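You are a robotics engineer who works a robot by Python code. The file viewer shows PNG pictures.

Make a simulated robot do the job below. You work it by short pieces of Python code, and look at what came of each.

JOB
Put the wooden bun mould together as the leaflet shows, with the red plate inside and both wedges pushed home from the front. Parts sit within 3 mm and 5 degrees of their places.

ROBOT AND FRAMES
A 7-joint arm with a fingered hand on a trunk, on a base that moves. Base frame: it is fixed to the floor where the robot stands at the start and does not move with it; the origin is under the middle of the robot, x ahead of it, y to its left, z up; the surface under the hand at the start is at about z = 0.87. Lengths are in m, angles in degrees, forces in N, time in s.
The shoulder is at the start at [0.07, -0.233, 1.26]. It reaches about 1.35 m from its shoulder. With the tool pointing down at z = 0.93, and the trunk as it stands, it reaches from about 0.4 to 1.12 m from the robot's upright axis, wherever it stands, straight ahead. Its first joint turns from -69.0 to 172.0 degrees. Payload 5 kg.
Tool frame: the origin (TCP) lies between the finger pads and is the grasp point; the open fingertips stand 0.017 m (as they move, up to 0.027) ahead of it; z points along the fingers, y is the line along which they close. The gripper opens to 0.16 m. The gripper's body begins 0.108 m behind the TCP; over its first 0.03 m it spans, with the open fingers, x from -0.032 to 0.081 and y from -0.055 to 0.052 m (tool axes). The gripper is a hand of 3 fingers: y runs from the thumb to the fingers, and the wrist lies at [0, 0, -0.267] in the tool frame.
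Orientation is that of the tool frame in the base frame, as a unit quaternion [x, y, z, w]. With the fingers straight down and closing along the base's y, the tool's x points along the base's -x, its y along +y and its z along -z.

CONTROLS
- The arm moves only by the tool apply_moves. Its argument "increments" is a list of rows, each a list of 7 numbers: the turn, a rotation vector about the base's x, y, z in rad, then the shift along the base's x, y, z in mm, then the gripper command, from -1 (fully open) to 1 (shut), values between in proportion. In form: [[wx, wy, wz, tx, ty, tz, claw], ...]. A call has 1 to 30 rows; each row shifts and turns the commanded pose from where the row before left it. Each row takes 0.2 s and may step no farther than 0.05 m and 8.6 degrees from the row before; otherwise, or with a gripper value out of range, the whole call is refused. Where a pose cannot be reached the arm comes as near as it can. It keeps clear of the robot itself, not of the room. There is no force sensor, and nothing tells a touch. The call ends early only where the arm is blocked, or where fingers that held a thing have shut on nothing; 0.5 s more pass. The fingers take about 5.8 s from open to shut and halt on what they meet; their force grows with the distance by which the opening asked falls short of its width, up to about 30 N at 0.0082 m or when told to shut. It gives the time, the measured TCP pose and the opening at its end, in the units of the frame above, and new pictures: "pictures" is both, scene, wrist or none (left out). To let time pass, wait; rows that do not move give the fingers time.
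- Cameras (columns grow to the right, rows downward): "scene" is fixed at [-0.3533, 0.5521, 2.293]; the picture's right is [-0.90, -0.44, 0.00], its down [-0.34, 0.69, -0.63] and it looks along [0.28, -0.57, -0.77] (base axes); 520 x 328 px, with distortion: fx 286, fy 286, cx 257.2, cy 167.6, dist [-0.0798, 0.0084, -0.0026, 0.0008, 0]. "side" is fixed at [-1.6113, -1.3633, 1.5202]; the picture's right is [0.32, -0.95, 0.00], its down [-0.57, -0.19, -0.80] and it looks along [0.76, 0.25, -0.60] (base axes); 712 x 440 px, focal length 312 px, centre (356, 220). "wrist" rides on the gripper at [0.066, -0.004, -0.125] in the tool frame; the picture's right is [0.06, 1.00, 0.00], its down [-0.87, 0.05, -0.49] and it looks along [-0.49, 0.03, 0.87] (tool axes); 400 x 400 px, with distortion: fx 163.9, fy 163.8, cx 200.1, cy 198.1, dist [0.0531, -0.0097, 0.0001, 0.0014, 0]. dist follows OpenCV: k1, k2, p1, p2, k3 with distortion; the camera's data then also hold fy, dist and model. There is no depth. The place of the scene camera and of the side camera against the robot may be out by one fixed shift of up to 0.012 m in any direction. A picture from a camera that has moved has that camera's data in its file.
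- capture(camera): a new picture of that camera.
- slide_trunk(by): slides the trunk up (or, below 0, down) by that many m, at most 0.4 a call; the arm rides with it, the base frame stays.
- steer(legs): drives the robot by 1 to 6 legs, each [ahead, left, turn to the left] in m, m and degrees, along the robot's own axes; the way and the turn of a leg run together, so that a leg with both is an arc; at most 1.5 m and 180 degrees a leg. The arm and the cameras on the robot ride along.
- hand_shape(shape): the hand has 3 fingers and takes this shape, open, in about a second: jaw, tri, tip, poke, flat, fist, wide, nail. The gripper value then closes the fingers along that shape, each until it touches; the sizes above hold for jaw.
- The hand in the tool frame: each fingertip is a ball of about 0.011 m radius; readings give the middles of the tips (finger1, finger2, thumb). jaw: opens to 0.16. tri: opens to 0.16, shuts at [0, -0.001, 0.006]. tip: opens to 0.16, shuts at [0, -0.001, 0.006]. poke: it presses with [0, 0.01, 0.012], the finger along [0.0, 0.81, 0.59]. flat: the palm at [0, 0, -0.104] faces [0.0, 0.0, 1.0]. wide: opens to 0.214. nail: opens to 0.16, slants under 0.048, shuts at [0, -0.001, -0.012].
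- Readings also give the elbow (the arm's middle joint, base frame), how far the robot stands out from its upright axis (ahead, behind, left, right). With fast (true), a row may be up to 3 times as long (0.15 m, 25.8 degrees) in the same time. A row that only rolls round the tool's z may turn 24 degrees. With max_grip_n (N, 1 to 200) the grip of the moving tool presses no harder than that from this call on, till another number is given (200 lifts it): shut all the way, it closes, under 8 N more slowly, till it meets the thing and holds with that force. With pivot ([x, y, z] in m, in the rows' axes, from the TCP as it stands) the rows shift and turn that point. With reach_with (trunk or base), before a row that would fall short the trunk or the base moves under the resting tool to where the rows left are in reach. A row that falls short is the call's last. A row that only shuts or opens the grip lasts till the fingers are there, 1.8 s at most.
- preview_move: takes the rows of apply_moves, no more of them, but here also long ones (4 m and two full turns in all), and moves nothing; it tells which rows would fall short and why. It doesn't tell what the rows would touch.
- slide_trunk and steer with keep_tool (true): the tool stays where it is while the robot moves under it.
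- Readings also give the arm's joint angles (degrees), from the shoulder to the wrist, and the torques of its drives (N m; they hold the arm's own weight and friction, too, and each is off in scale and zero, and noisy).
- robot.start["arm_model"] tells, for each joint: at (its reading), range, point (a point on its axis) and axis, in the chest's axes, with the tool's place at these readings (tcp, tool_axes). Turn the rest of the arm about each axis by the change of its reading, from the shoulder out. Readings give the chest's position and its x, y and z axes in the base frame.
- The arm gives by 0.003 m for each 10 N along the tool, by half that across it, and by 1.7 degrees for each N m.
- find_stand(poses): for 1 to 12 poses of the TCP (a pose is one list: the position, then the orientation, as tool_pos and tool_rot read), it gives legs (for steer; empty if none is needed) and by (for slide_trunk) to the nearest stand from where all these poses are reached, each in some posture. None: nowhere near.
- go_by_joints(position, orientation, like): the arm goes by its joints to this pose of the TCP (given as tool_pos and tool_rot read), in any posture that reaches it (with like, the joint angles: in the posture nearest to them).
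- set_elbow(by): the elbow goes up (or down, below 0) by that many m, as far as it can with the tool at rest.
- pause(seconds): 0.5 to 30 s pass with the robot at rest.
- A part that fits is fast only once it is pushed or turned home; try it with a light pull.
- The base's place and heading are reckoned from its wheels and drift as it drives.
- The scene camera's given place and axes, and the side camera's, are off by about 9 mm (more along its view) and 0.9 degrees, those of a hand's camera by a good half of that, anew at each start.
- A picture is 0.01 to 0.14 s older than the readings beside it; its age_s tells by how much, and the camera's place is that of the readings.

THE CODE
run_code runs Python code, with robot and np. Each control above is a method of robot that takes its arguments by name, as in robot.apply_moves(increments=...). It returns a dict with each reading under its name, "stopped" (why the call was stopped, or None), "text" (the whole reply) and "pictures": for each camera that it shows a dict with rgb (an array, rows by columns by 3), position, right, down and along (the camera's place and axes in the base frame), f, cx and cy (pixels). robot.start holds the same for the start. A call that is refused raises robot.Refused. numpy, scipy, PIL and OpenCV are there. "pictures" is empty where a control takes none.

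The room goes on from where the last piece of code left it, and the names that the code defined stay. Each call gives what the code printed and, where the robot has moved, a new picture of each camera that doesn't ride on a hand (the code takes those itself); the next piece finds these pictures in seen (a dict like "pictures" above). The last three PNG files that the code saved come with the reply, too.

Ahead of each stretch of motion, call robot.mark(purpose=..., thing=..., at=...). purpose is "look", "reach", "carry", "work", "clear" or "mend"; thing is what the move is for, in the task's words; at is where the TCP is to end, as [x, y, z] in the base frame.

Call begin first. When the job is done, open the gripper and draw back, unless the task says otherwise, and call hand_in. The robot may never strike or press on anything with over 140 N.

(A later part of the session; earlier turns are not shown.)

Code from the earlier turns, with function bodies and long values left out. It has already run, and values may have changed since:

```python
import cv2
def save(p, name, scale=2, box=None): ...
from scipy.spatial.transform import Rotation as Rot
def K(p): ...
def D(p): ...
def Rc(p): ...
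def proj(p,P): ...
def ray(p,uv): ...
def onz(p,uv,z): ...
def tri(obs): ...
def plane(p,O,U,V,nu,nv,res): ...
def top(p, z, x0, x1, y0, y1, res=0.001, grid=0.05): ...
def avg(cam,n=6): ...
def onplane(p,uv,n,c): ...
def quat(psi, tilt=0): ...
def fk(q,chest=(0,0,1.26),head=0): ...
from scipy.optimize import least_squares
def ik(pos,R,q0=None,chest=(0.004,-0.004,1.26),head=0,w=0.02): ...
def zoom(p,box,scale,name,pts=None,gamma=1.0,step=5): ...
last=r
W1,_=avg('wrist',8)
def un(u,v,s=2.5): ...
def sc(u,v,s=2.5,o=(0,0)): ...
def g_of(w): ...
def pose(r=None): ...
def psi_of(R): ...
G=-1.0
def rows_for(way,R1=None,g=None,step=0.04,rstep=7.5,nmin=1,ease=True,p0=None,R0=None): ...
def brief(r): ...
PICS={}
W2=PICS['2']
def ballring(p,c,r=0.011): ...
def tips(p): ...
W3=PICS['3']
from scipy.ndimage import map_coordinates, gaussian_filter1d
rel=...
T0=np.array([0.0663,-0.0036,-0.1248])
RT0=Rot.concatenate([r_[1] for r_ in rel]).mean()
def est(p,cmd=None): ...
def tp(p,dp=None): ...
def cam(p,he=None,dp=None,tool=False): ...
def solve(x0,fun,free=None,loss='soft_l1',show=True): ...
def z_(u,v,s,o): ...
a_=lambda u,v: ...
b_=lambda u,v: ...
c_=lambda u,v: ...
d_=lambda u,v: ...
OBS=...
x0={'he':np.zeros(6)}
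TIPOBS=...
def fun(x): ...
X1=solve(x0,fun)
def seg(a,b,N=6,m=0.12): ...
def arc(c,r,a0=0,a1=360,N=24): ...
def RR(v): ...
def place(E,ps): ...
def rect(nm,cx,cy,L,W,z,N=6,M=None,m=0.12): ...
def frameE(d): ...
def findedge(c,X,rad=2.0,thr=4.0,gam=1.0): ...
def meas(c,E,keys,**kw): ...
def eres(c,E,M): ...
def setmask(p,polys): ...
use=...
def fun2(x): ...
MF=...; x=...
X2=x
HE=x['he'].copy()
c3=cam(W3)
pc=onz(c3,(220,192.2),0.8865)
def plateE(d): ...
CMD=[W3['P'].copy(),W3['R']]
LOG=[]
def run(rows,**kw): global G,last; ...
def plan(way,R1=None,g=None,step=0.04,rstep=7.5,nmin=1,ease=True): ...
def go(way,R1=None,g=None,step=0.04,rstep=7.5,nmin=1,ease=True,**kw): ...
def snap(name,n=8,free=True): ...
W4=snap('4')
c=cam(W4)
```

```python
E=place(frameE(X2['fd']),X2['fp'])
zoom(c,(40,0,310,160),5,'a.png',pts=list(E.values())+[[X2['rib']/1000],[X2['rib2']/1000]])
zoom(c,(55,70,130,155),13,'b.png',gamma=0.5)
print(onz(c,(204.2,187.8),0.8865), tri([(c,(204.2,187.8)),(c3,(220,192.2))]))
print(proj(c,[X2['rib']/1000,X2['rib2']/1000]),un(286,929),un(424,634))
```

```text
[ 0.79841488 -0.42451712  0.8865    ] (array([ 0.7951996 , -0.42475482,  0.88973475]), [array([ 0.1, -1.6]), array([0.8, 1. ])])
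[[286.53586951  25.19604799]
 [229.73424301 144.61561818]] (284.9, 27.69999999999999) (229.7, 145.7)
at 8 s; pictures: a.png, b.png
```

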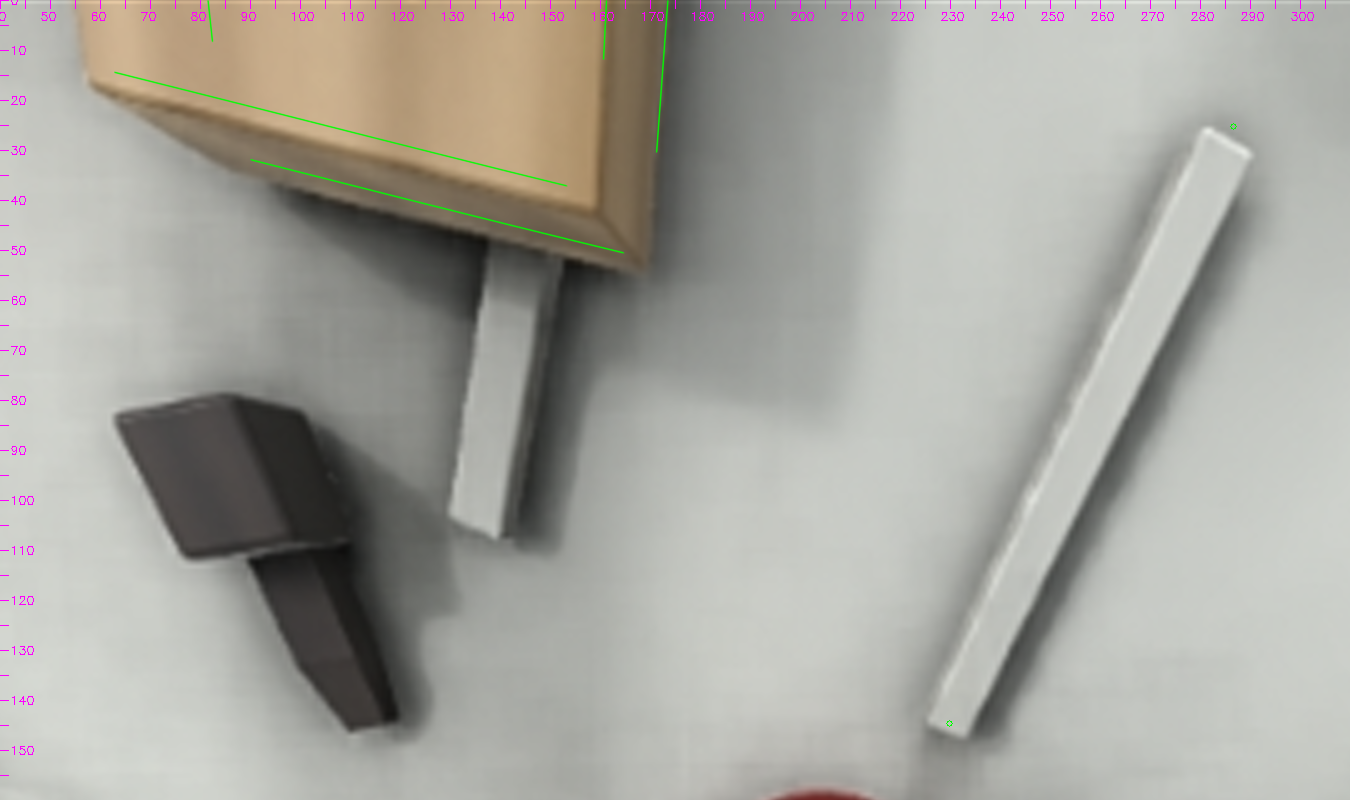

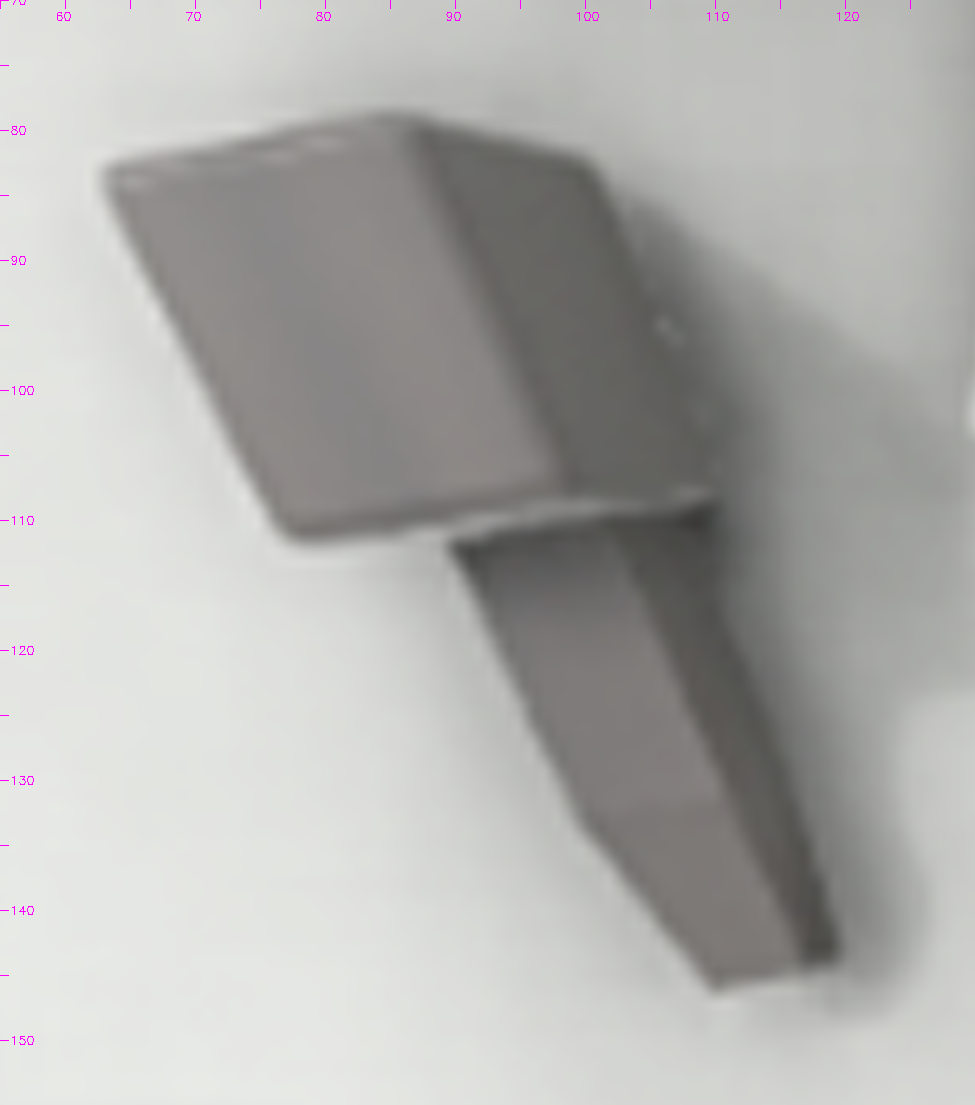

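```python
def wedgeP(d):
    a,w,h,tw,th,l1,th1,l,tw2,th2=d
    P={}
    for s,nm in((1,'l'),(-1,'r')):
        P['hb'+nm]=[-a,s*w/2,h];P['hf'+nm]=[0,s*w/2,h];P['gb'+nm]=[-a,s*w/2,0];P['gf'+nm]=[0,s*w/2,0]
        P['r'+nm]=[0,s*tw/2,th];P['s'+nm]=[l1,s*tw/2,th1];P['t'+nm]=[l,s*tw2/2,th2]
        P['r0'+nm]=[0,s*tw/2,0];P['s0'+nm]=[l1,s*tw/2,0];P['t0'+nm]=[l,s*tw2/2,0]
    return {k:np.array(v,float) for k,v in P.items()}
WE=[('hbl','hbr'),('hfl','hfr'),('tl','tr'),('gbl','gbr'),('t0l','t0r'),('sl','sr')]+[(a+s,b+s) for s in 'lr' for a,b in [('hb','hf'),('gb','gf'),('hb','gb'),('hf','gf'),('r','s'),('s','t'),('r0','s0'),('s0','t0')]]
def wedgeE(d):
    P=wedgeP(d);return {a+'-'+b:seg(P[a],P[b],6,0.18) for a,b in WE}
WOBS={'4':dict(hbr=(62.8,82.5),hbl=(86.5,78.4),hfl=(99,108.4),hfr=(77,112.2),gbl=(100.5,82.2),gfl=(110.2,108),rr=(89.3,111.3),rl=(102.3,110),sr=(99.6,133.3),sl=(110.5,131.3),tr=(109.8,146.5),tl=(116.7,145),t0l=(119.8,144)),
'0':{k:sc(*v,14,(50,125)) for k,v in dict(hbr=(85,428),hbl=(172,400),hfr=(148,528),gbl=(255,385),tr=(326,656),t0l=(382,638)).items()},
'1':{k:d_(*v) for k,v in dict(hfr=(35,588),gbl=(140,462),t0l=(292,688),hbl=(45,488)).items()}}
OBS['rib']['4']=(285.2,27.8);OBS['rib2']['4']=(229.5,145.9)
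OBS['red']={'3':(220,192.2),'4':(204.2,187.8)}
OBS['rib3']={'4':(135,106.3),'0':sc(422,478,14,(50,125)),'1':d_(290,552)}
use['4']=['o+x','b+x','o+y','b+y','o-y']
x=dict(X2,d4=np.zeros(6),red=pc*1000,rib3=np.array([730,-480,881.]),wd=np.array([18,15,22,10,10,18,10,30,6,5.]),wB=np.array([735,-512,873,20.]))
KS='01234'
def dprior(k): return np.array([2,2,.8,.1,.1,.25]) if k=='0' else np.array([.7,.7,.8,.1,.1,.1])
def fun3(x,pts=['green','rib','rib2','rib3','leaf','red']):
    r=[x['he']/np.array([3,3,4,.4,.4,.4])]
    C={k:cam(PICS[k],x['he'],x['d'+k]) for k in KS}
    E=place(frameE(x['fd']),x['fp'])
    for k in KS:
        r.append(x['d'+k]/dprior(k))
        r.append(eres(C[k],E,MF[k])/0.4)
    for k in pts:
        for i,uv in OBS[k].items(): r.append((proj(C[i],x[k]/1000)[0]-uv)/0.3)
    WP=place(wedgeP(x['wd']),x['wB'])
    for i,o in WOBS.items(): r.append(((proj(C[i],[WP[k] for k in o])-np.array(list(o.values())))/0.4).ravel())
    ct=cam(W3,x['he'],tool=True)
    for X,uv in TIPOBS: r.append((proj(ct,X)[0]-uv)/0.8)
    return np.concatenate(r)
for it in range(2):
    E=place(frameE(x['fd']),x['fp']);MF={k:meas(cam(PICS[k],x['he'],x['d'+k]),E,use[k],rad=3.5 if (k=='4' and it==0) else 1.2) for k in KS}
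    x=solve(x,fun3,show=it==1)
X3=x
_=solve(x,lambda x:fun3(x,['green','rib','rib2','rib3','leaf']),free=[k for k in x if k!='red'],show=['he','d3','d4','wB','rib2'])
for i,uv in OBS['red'].items(): print(onz(cam(PICS[i],_['he'],_['d'+i]),uv,_['green'][2]/1000), proj(cam(PICS[i],x['he'],x['d'+i]),x['red']/1000)-uv)
```

```text
rms 0.54 502
  he [ 1.23 -3.08 -0.27 -0.29 -0.05  0.1 ] +- [0.91 0.69 1.39 0.16 0.23 0.21]
  fp [ 610.74 -475.05  900.09   -7.32   -1.76    6.37] +- [1.03 0.89 1.79 0.24 0.28 0.35]
  fd [171.52  57.1   21.9   59.76  25.19  17.15  21.92] +- [0.66 0.37 0.25 0.24 0.18 0.2  0.11]
  d0 [ 0.04  0.65  0.15  0.02 -0.02  0.03] +- [1.   0.94 0.71 0.09 0.09 0.11]
  d1 [-0.06  0.13 -0.22  0.02 -0.05 -0.08] +- [0.66 0.68 0.78 0.09 0.1  0.1 ]
  d2 [ 0.27 -0.37  0.08 -0.03 -0.02  0.07] +- [0.55 0.54 0.57 0.1  0.09 0.09]
  d3 [0.42 0.01 0.35 0.01 0.   0.02] +- [0.65 0.54 0.59 0.1  0.09 0.08]
  green [ 625.98 -358.38  885.45] +- [1.01 1.03 2.33]
  rib [ 682.29 -379.97  880.04] +- [0.98 0.67 1.74]
  rib2 [ 757.47 -404.56  881.36] +- [1.04 0.66 1.81]
  leaf [ 726.39 -242.96  870.83] +- [1.35 0.84 2.39]
  d4 [-0.89  0.12 -0.37  0.    0.11 -0.02] +- [0.71 0.59 0.71 0.1  0.16 0.08]
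  red [ 794.67 -424.59  890.39] +- [1.61 0.71 3.41]
  rib3 [ 732.05 -483.73  881.88] +- [1.09 0.98 2.23]
  wd [17.4  16.44 18.32 10.    8.2  16.15  8.82 27.86  6.79  5.15] +- [0.28 0.39 0.57 0.53 0.82 0.32 0.91 0.38 0.6  0.94]
  wB [ 737.08 -513.99  874.6    13.05] +- [1.14 1.26 2.36 0.57]
rms 0.52 498
  he [ 1.21 -3.04 -0.22 -0.28 -0.05  0.1 ] +- [0.91 0.69 1.4  0.16 0.22 0.21]
  d3 [ 0.39 -0.03  0.11  0.    0.02  0.03] +- [0.63 0.54 0.54 0.1  0.1  0.08]
  rib2 [ 757.56 -404.55  881.25] +- [1.01 0.65 1.79]
  d4 [-0.76  0.09 -0.02  0.    0.1  -0.02] +- [0.68 0.59 0.63 0.1  0.15 0.08]
  wB [ 737.32 -514.49  873.99   13.05] +- [1.12 1.25 2.32 0.57]
[ 0.79619043 -0.425596    0.88525304] [[0.28827247 0.55375312]]
[ 0.79822526 -0.42419918  0.88525304] [[ 0.00723057 -0.72401505]]
at 8 s; pictures: none, as the robot has not moved
```

```python
HE=X3['he'].copy()
for k in KS: PICS[k]['dp']=X3['d'+k].copy()
go([[0.7972,-0.427,0.901],[0.7973,-0.4269,0.8908]],step=0.006)
W5=snap('5');c=cam(W5)
zoom(c,(140,140,270,240),8,'a.png',pts=list(place(plateE([21,25.5,13,3]),np.array([797,-424.4,887,0])).values()),gamma=0.7)
run([[0,0,0,0,0,0,g_of(0.025)]],max_grip_n=10)
W6=snap('6');c=cam(W6)
zoom(c,(140,140,270,240),8,'b.png',pts=[ballring(c,tp(W6)[0]+tp(W6)[1].apply(f)) for f in np.array(last['fingertips'])],gamma=0.7)
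```

```text
stopped None t 9.5 pos [ 0.7973 -0.428   0.8928] psi -0.11 zaxis [ 0.     0.002 -1.   ] w 0.0506
  q [114.5, 54.0, -130.2, 88.1, -70.4, 14.4, 31.7] tq [45.59, -11.61, 19.57, -2.12, 0.08, -0.22, -0.35] tips [[0.0153, 0.0359, 0.0062], [-0.0146, 0.0362, 0.0066], [-0.0003, -0.0368, 0.0052]] trunk [-0.65, 0.29] elbow [0.3981, -0.547, 1.3862]
  cmd [ 0.7973 -0.4269  0.8908] meas-cmd [ 0.   -1.1   2.    0.11  0.   -0.11]
  snap 5 mean reading - cmd [ 0.6  -0.93  1.9 ]
stopped None t 10.4 pos [ 0.797  -0.4279  0.8933] psi -0.11 zaxis [ 0.002  0.004 -1.   ] w 0.0346
  q [114.6, 54.1, -130.2, 88.2, -70.3, 14.4, 31.8] tq [42.42, -13.13, 18.9, -1.45, -0.18, -0.07, -0.24] tips [[0.0158, 0.0279, 0.0067], [-0.016, 0.0276, 0.0065], [-0.0001, -0.029, 0.0054]] trunk [-0.65, 0.29] elbow [0.4028, -0.551, 1.3821]
  cmd [ 0.7973 -0.4269  0.8908] meas-cmd [-0.3  -1.    2.5   0.23 -0.11 -0.11]
  snap 6 mean reading - cmd [ 0.27 -0.82  2.39]
at 10 s; pictures: scene, side, a.png, b.png
```

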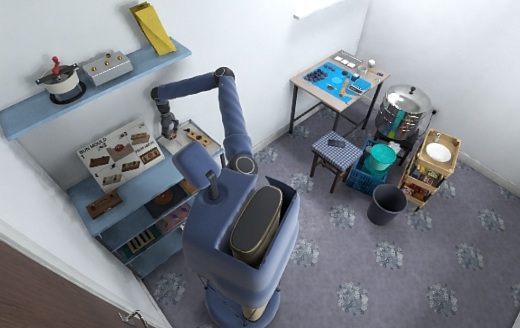

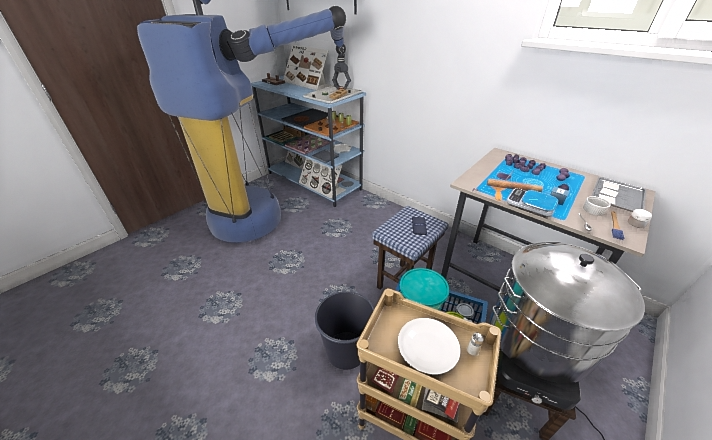

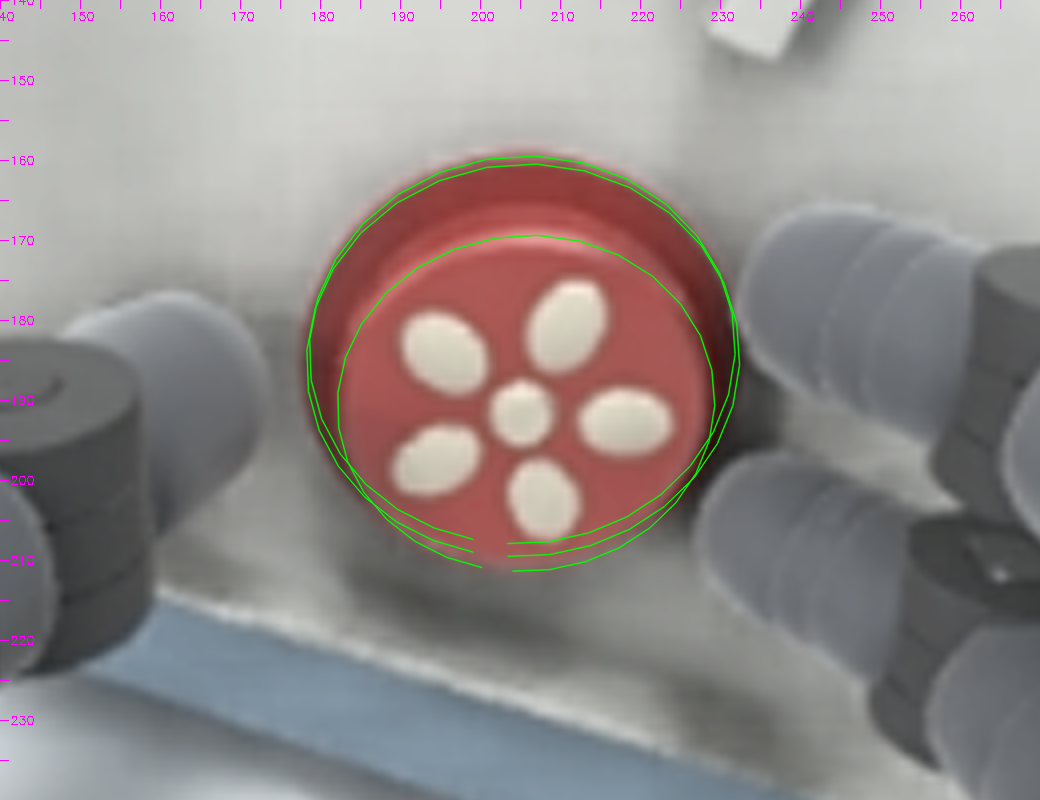

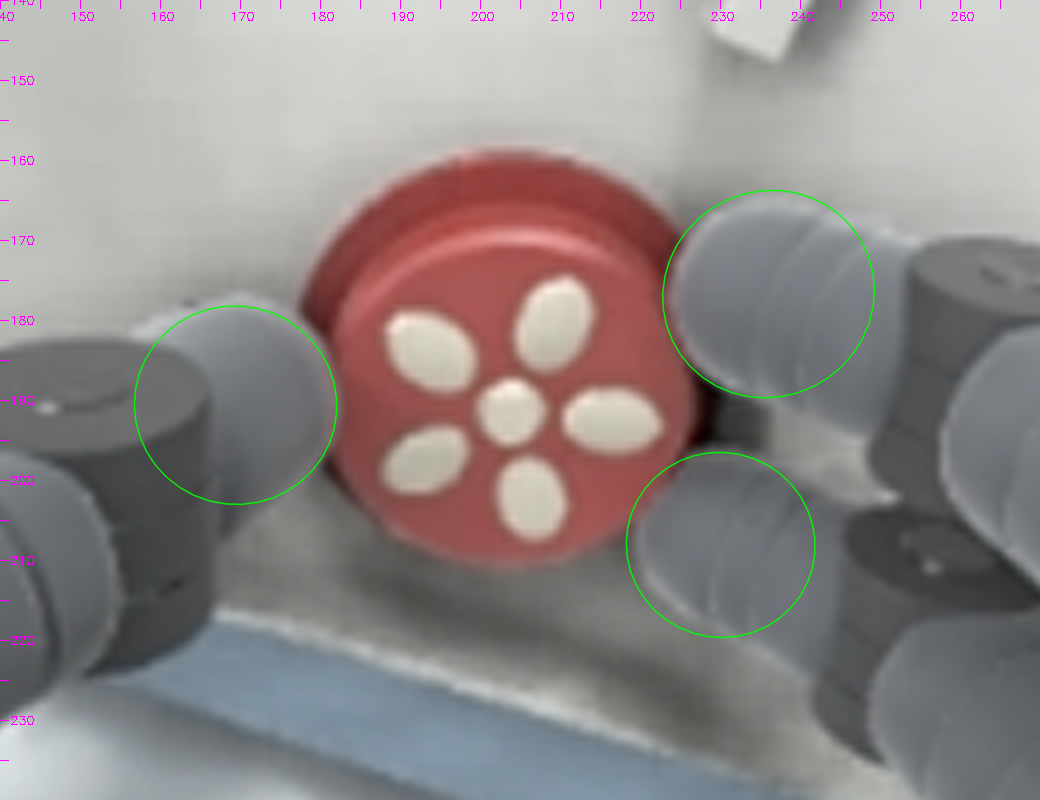

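```python
robot.mark(purpose='carry',thing='red plate',at=[0.835,0.227,0.905])
go([[0.797,-0.427,0.91],[0.775,-0.415,0.945]],step=0.012)
W7=snap('7');c=cam(W7)
zoom(c,(140,140,270,240),8,'b.png',gamma=0.7)
def redc(p):
    a=p['rgb'].astype(float);m=(a[...,0]>1.6*a[...,1])&(a[...,0]>1.6*a[...,2])&(a[...,0]>50);m[:150]=0;m[220:]=0;m[:,:170]=0;m[:,240:]=0
    v,u=np.nonzero(m);return m.sum(),u.mean(),v.mean()
print(redc(W6),redc(W7))
if abs(last['width']-0.0346)<0.003 and abs(redc(W7)[2]-redc(W6)[2])<2:
    go([[0.70,-0.33,0.985],[0.675,-0.2,0.995],[0.73,-0.03,1.0],[0.795,0.15,1.0]],quat(35),step=0.04)
    W8=snap('8');save(np.rot90(W8['rgb'],2),'a.png',2.5)
    save(top(cam(W8),0.89,0.72,0.96,0.08,0.38,0.0003,0.02),'c.png',1)
```

```text
stopped None t 12.3 pos [ 0.7755 -0.4146  0.9451] psi -0.11 zaxis [ 0.002  0.002 -1.   ] w 0.0332
  q [119.6, 55.6, -129.7, 92.8, -74.5, 15.1, 33.7] tq [43.81, -16.48, 20.57, -2.41, 0.04, 0.37, -0.23] tips [[0.0158, 0.0279, 0.0067], [-0.0147, 0.0284, 0.0068], [0.0005, -0.0278, 0.0057]] trunk [-0.65, 0.29] elbow [0.3803, -0.5594, 1.4073]
  cmd [ 0.775 -0.415  0.945] meas-cmd [ 0.5   0.4   0.1   0.11 -0.11 -0.11]
  snap 7 mean reading - cmd [0.21 0.16 0.66]
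(np.int64(1447), np.float64(202.84105044920526), np.float64(182.54941257774706)) (np.int64(1354), np.float64(203.1602658788774), np.float64(181.71418020679468))
stopped None t 16.1 pos [0.7952 0.1504 1.0018] psi 35.02 zaxis [-0.0012  0.0038 -1.    ] w 0.0332
  q [115.1, 13.5, -115.5, 92.8, -69.3, 23.2, 43.1] tq [55.29, 3.44, 20.65, -5.47, 0.02, 0.03, -0.4] tips [[0.0158, 0.0279, 0.0067], [-0.0147, 0.0284, 0.0068], [0.0005, -0.0278, 0.0057]] trunk [-0.65, 0.29] elbow [0.5776, -0.2088, 1.4793]
  cmd [0.795 0.15  1.   ] meas-cmd [0.2  0.4  1.8  0.22 0.07 0.02]
  snap 8 mean reading - cmd [0.64 0.19 1.33]
at 16 s; pictures: scene, side, b.png, a.png, c.png
```

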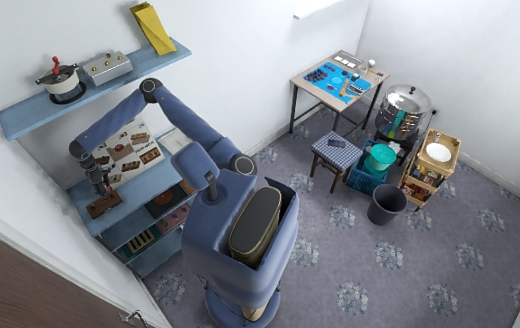

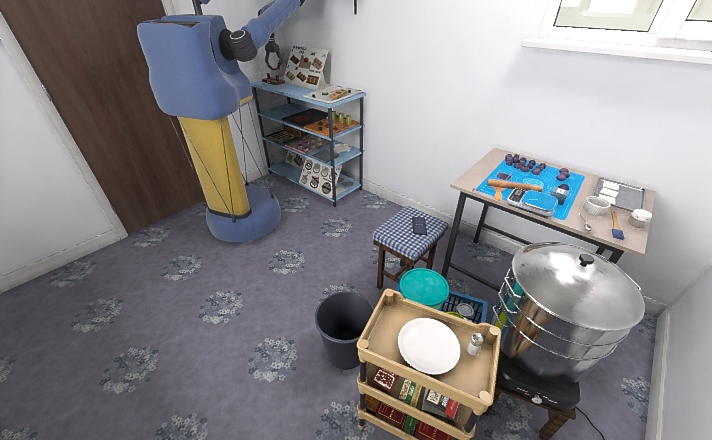

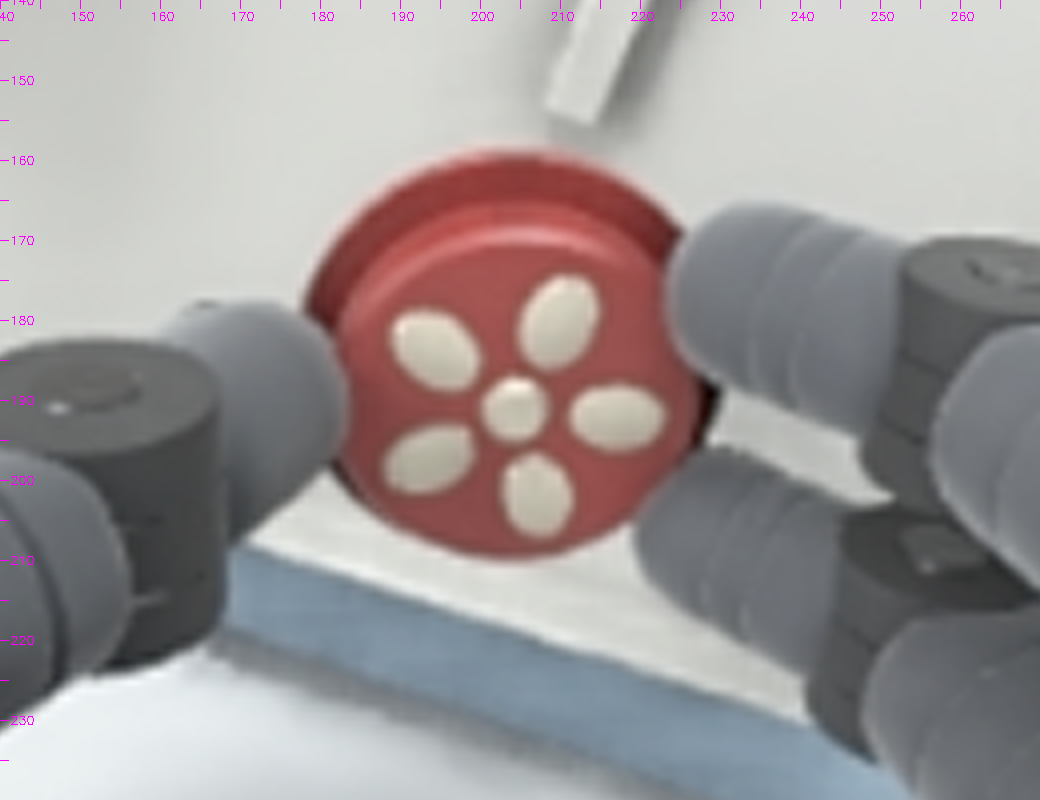

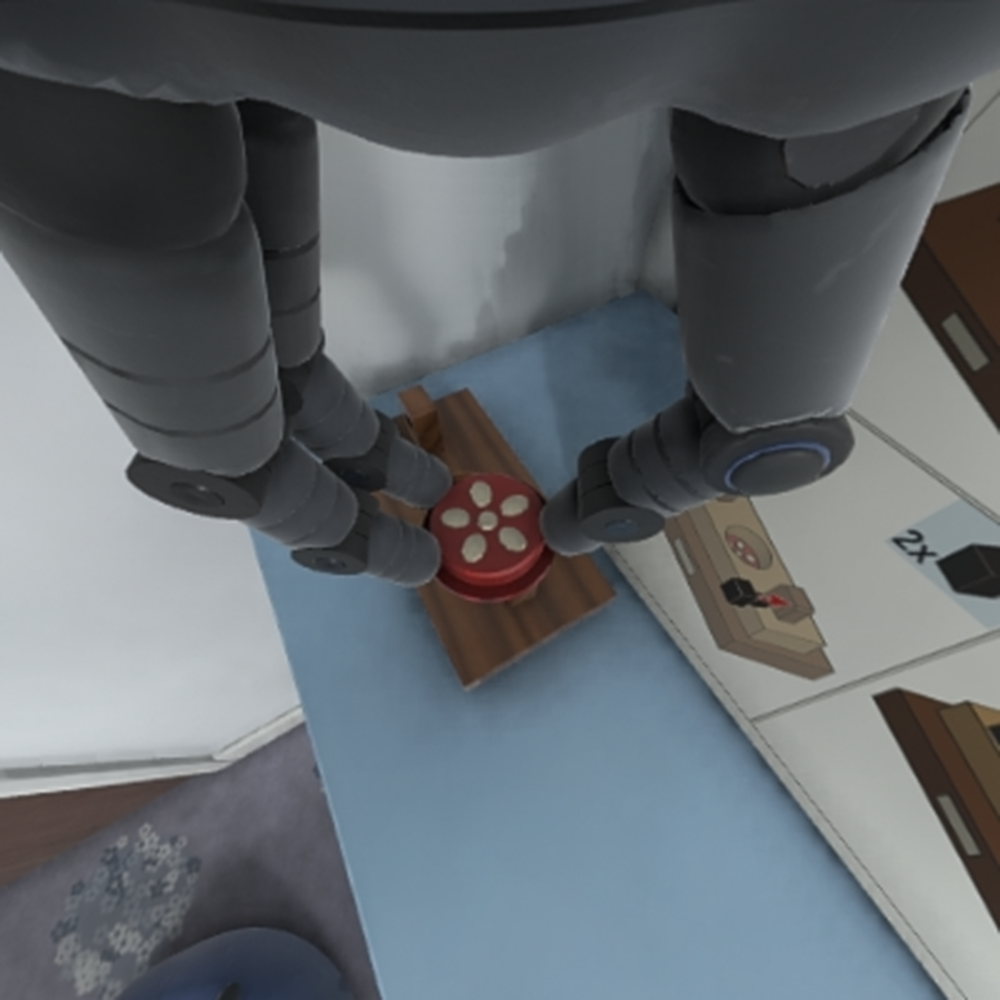

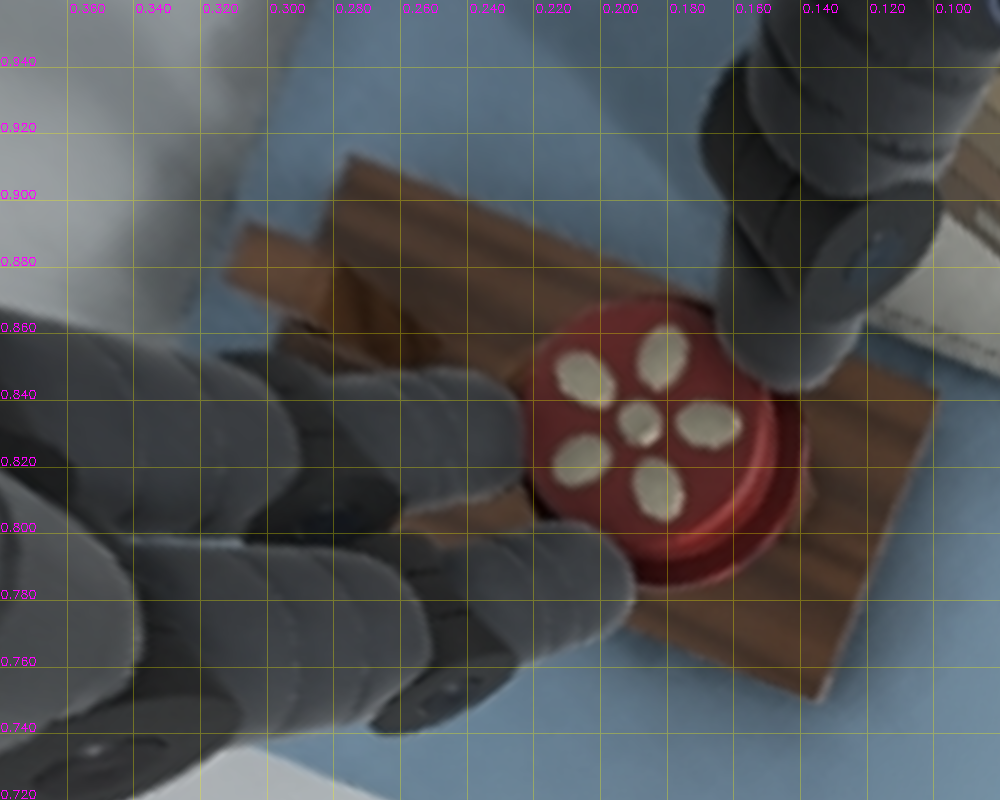

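```python
go([[0.8325,0.2035,0.992]],quat(50),step=0.025,rstep=5)
W9=snap('9');save(np.rot90(W9['rgb'],2),'a.png',2.5)
save(top(cam(W9),0.89,0.72,0.96,0.08,0.38,0.0003,0.02),'c.png',1)
zoom(W9,(130,60,290,230),6,'b.png',gamma=0.6)
```

```text
stopped None t 17.5 pos [0.832  0.2043 0.9941] psi 50.05 zaxis [ 0.0019  0.0053 -1.    ] w 0.0332
  q [114.2, 6.5, -117.7, 83.6, -67.7, 26.1, 26.4] tq [57.03, 4.68, 18.76, -6.17, 0.14, -0.1, -0.41] tips [[0.0158, 0.0279, 0.0067], [-0.0147, 0.0284, 0.0068], [0.0005, -0.0278, 0.0057]] trunk [-0.65, 0.29] elbow [0.587, -0.1443, 1.4781]
  cmd [0.8325 0.2035 0.992 ] meas-cmd [-0.5   0.8   2.1   0.3  -0.11  0.05]
  snap 9 mean reading - cmd [0.54 0.48 2.03]
at 17 s; pictures: scene, side, a.png, c.png, b.png
```

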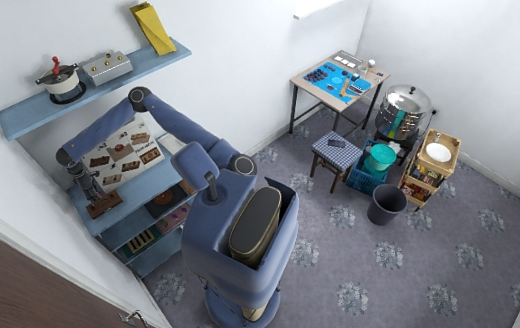

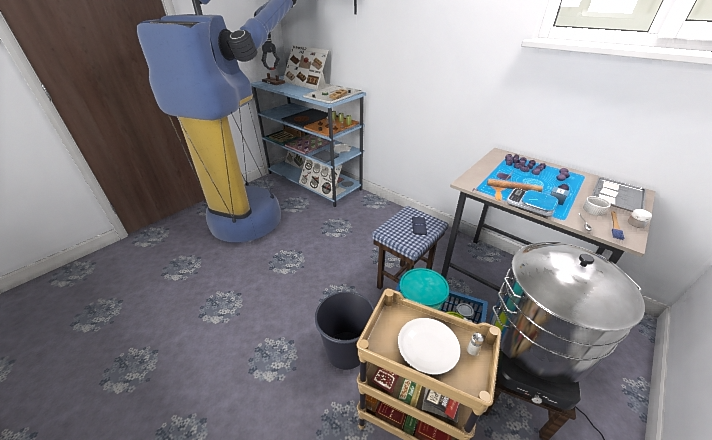

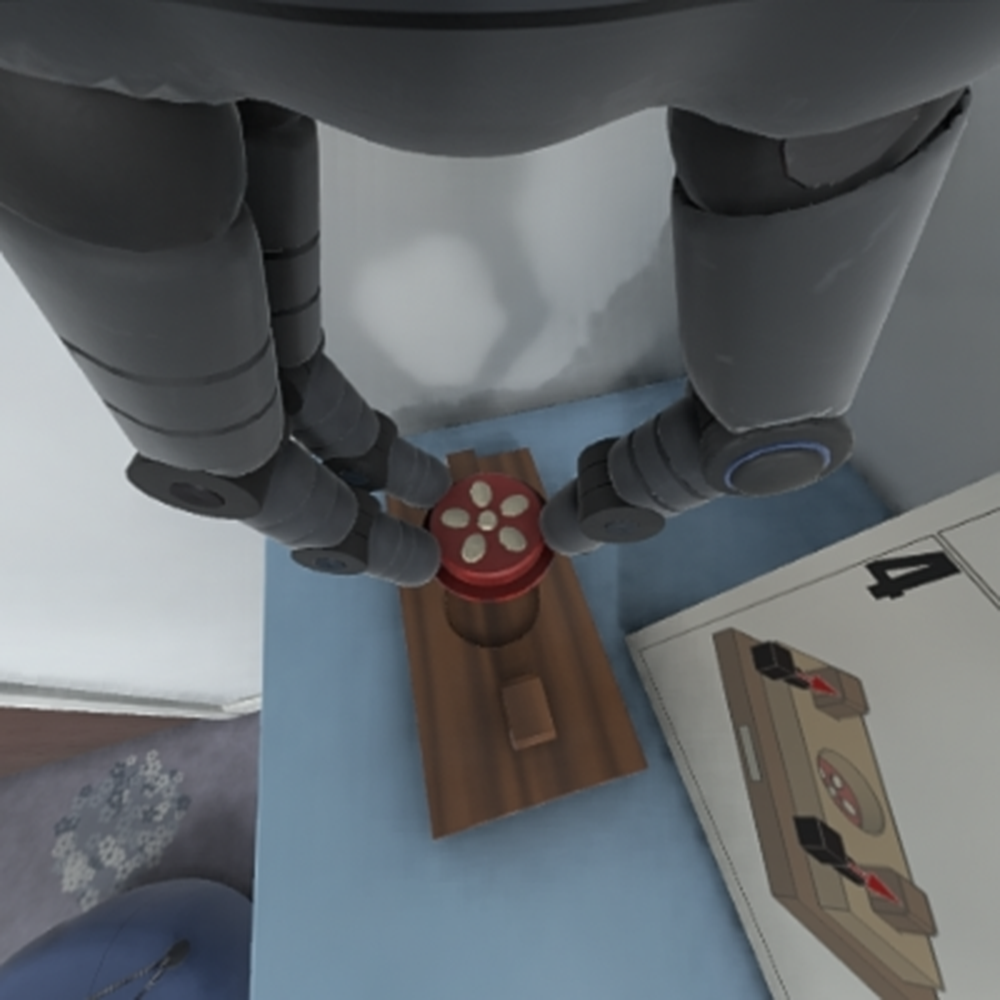

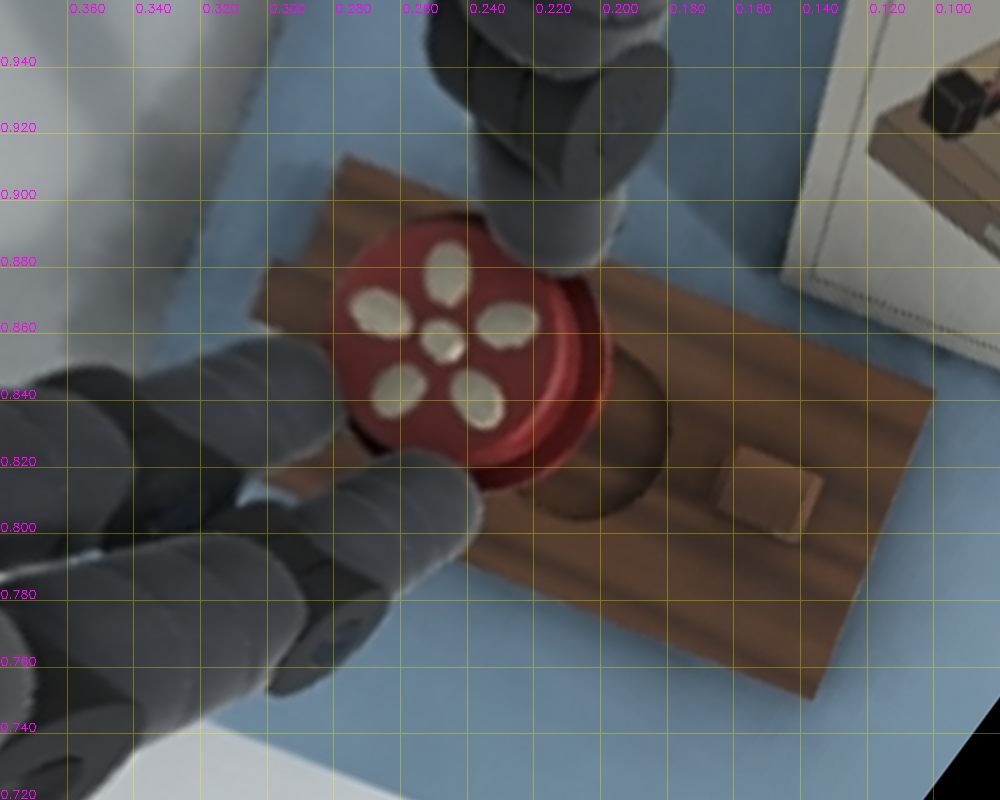

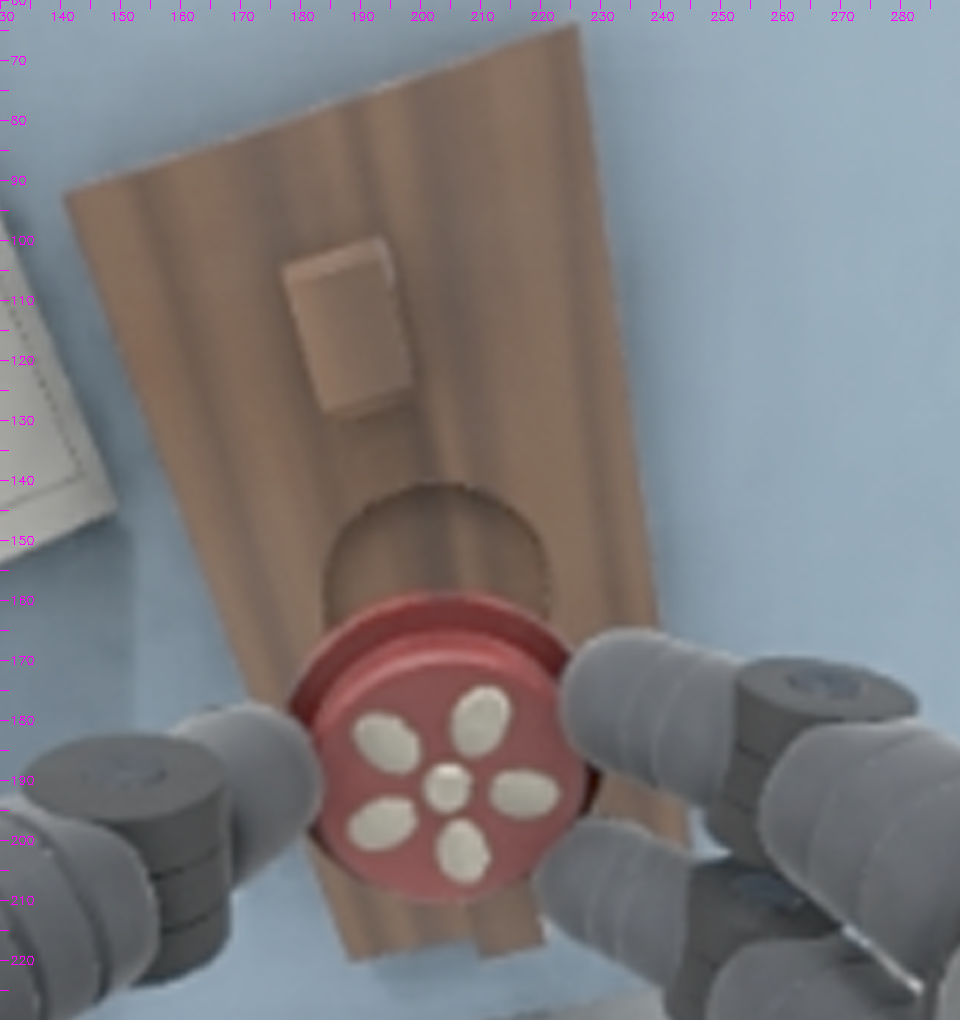

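```python
go([[0.8327,0.2042,0.932]],step=0.025)
W10=snap('10')
def baseE(d):
    L,W,S,r,ph,pl,pw=d
    E=rect('o',0,0,L,W,0,24,14,0.04);E['c']=arc([0,0,0],r,0,355,48);E.update(rect('n',-S,0,pl,pw,ph,5,4,.2));E.update(rect('f',S,0,pl,pw,ph,5,4,.2));return E
bp=np.array([831.3,205.3,890,67.6,0,0]);bd=np.array([191,99,59.8,27,42,23,15.])
zoom(cam(W10),(100,50,310,250),5,'a.png',gamma=0.6,pts=list(place(baseE(bd),bp).values()))
zoom(cam(W10),(100,50,310,250),5,'b.png',gamma=0.6)
zoom(cam(W8),(140,110,270,255),7,'c.png',gamma=0.6,pts=list(place(baseE(bd),bp).values()))
```

```text
stopped None t 18.9 pos [0.8326 0.2046 0.9334] psi 50.05 zaxis [ 0.001   0.0027 -1.    ] w 0.0337
  q [110.5, 6.2, -119.3, 83.5, -65.1, 22.8, 27.2] tq [57.35, 5.9, 18.87, -5.87, 0.12, -0.08, -0.29] tips [[0.0147, 0.0276, 0.0055], [-0.0151, 0.0272, 0.007], [0.0005, -0.0278, 0.0057]] trunk [-0.65, 0.29] elbow [0.6028, -0.1389, 1.4403]
  cmd [0.8327 0.2042 0.932 ] meas-cmd [-0.1   0.4   1.4   0.15 -0.06  0.05]
  snap 10 mean reading - cmd [ 0.28 -0.06  1.43]
at 19 s; pictures: scene, side, a.png, b.png, c.png
```

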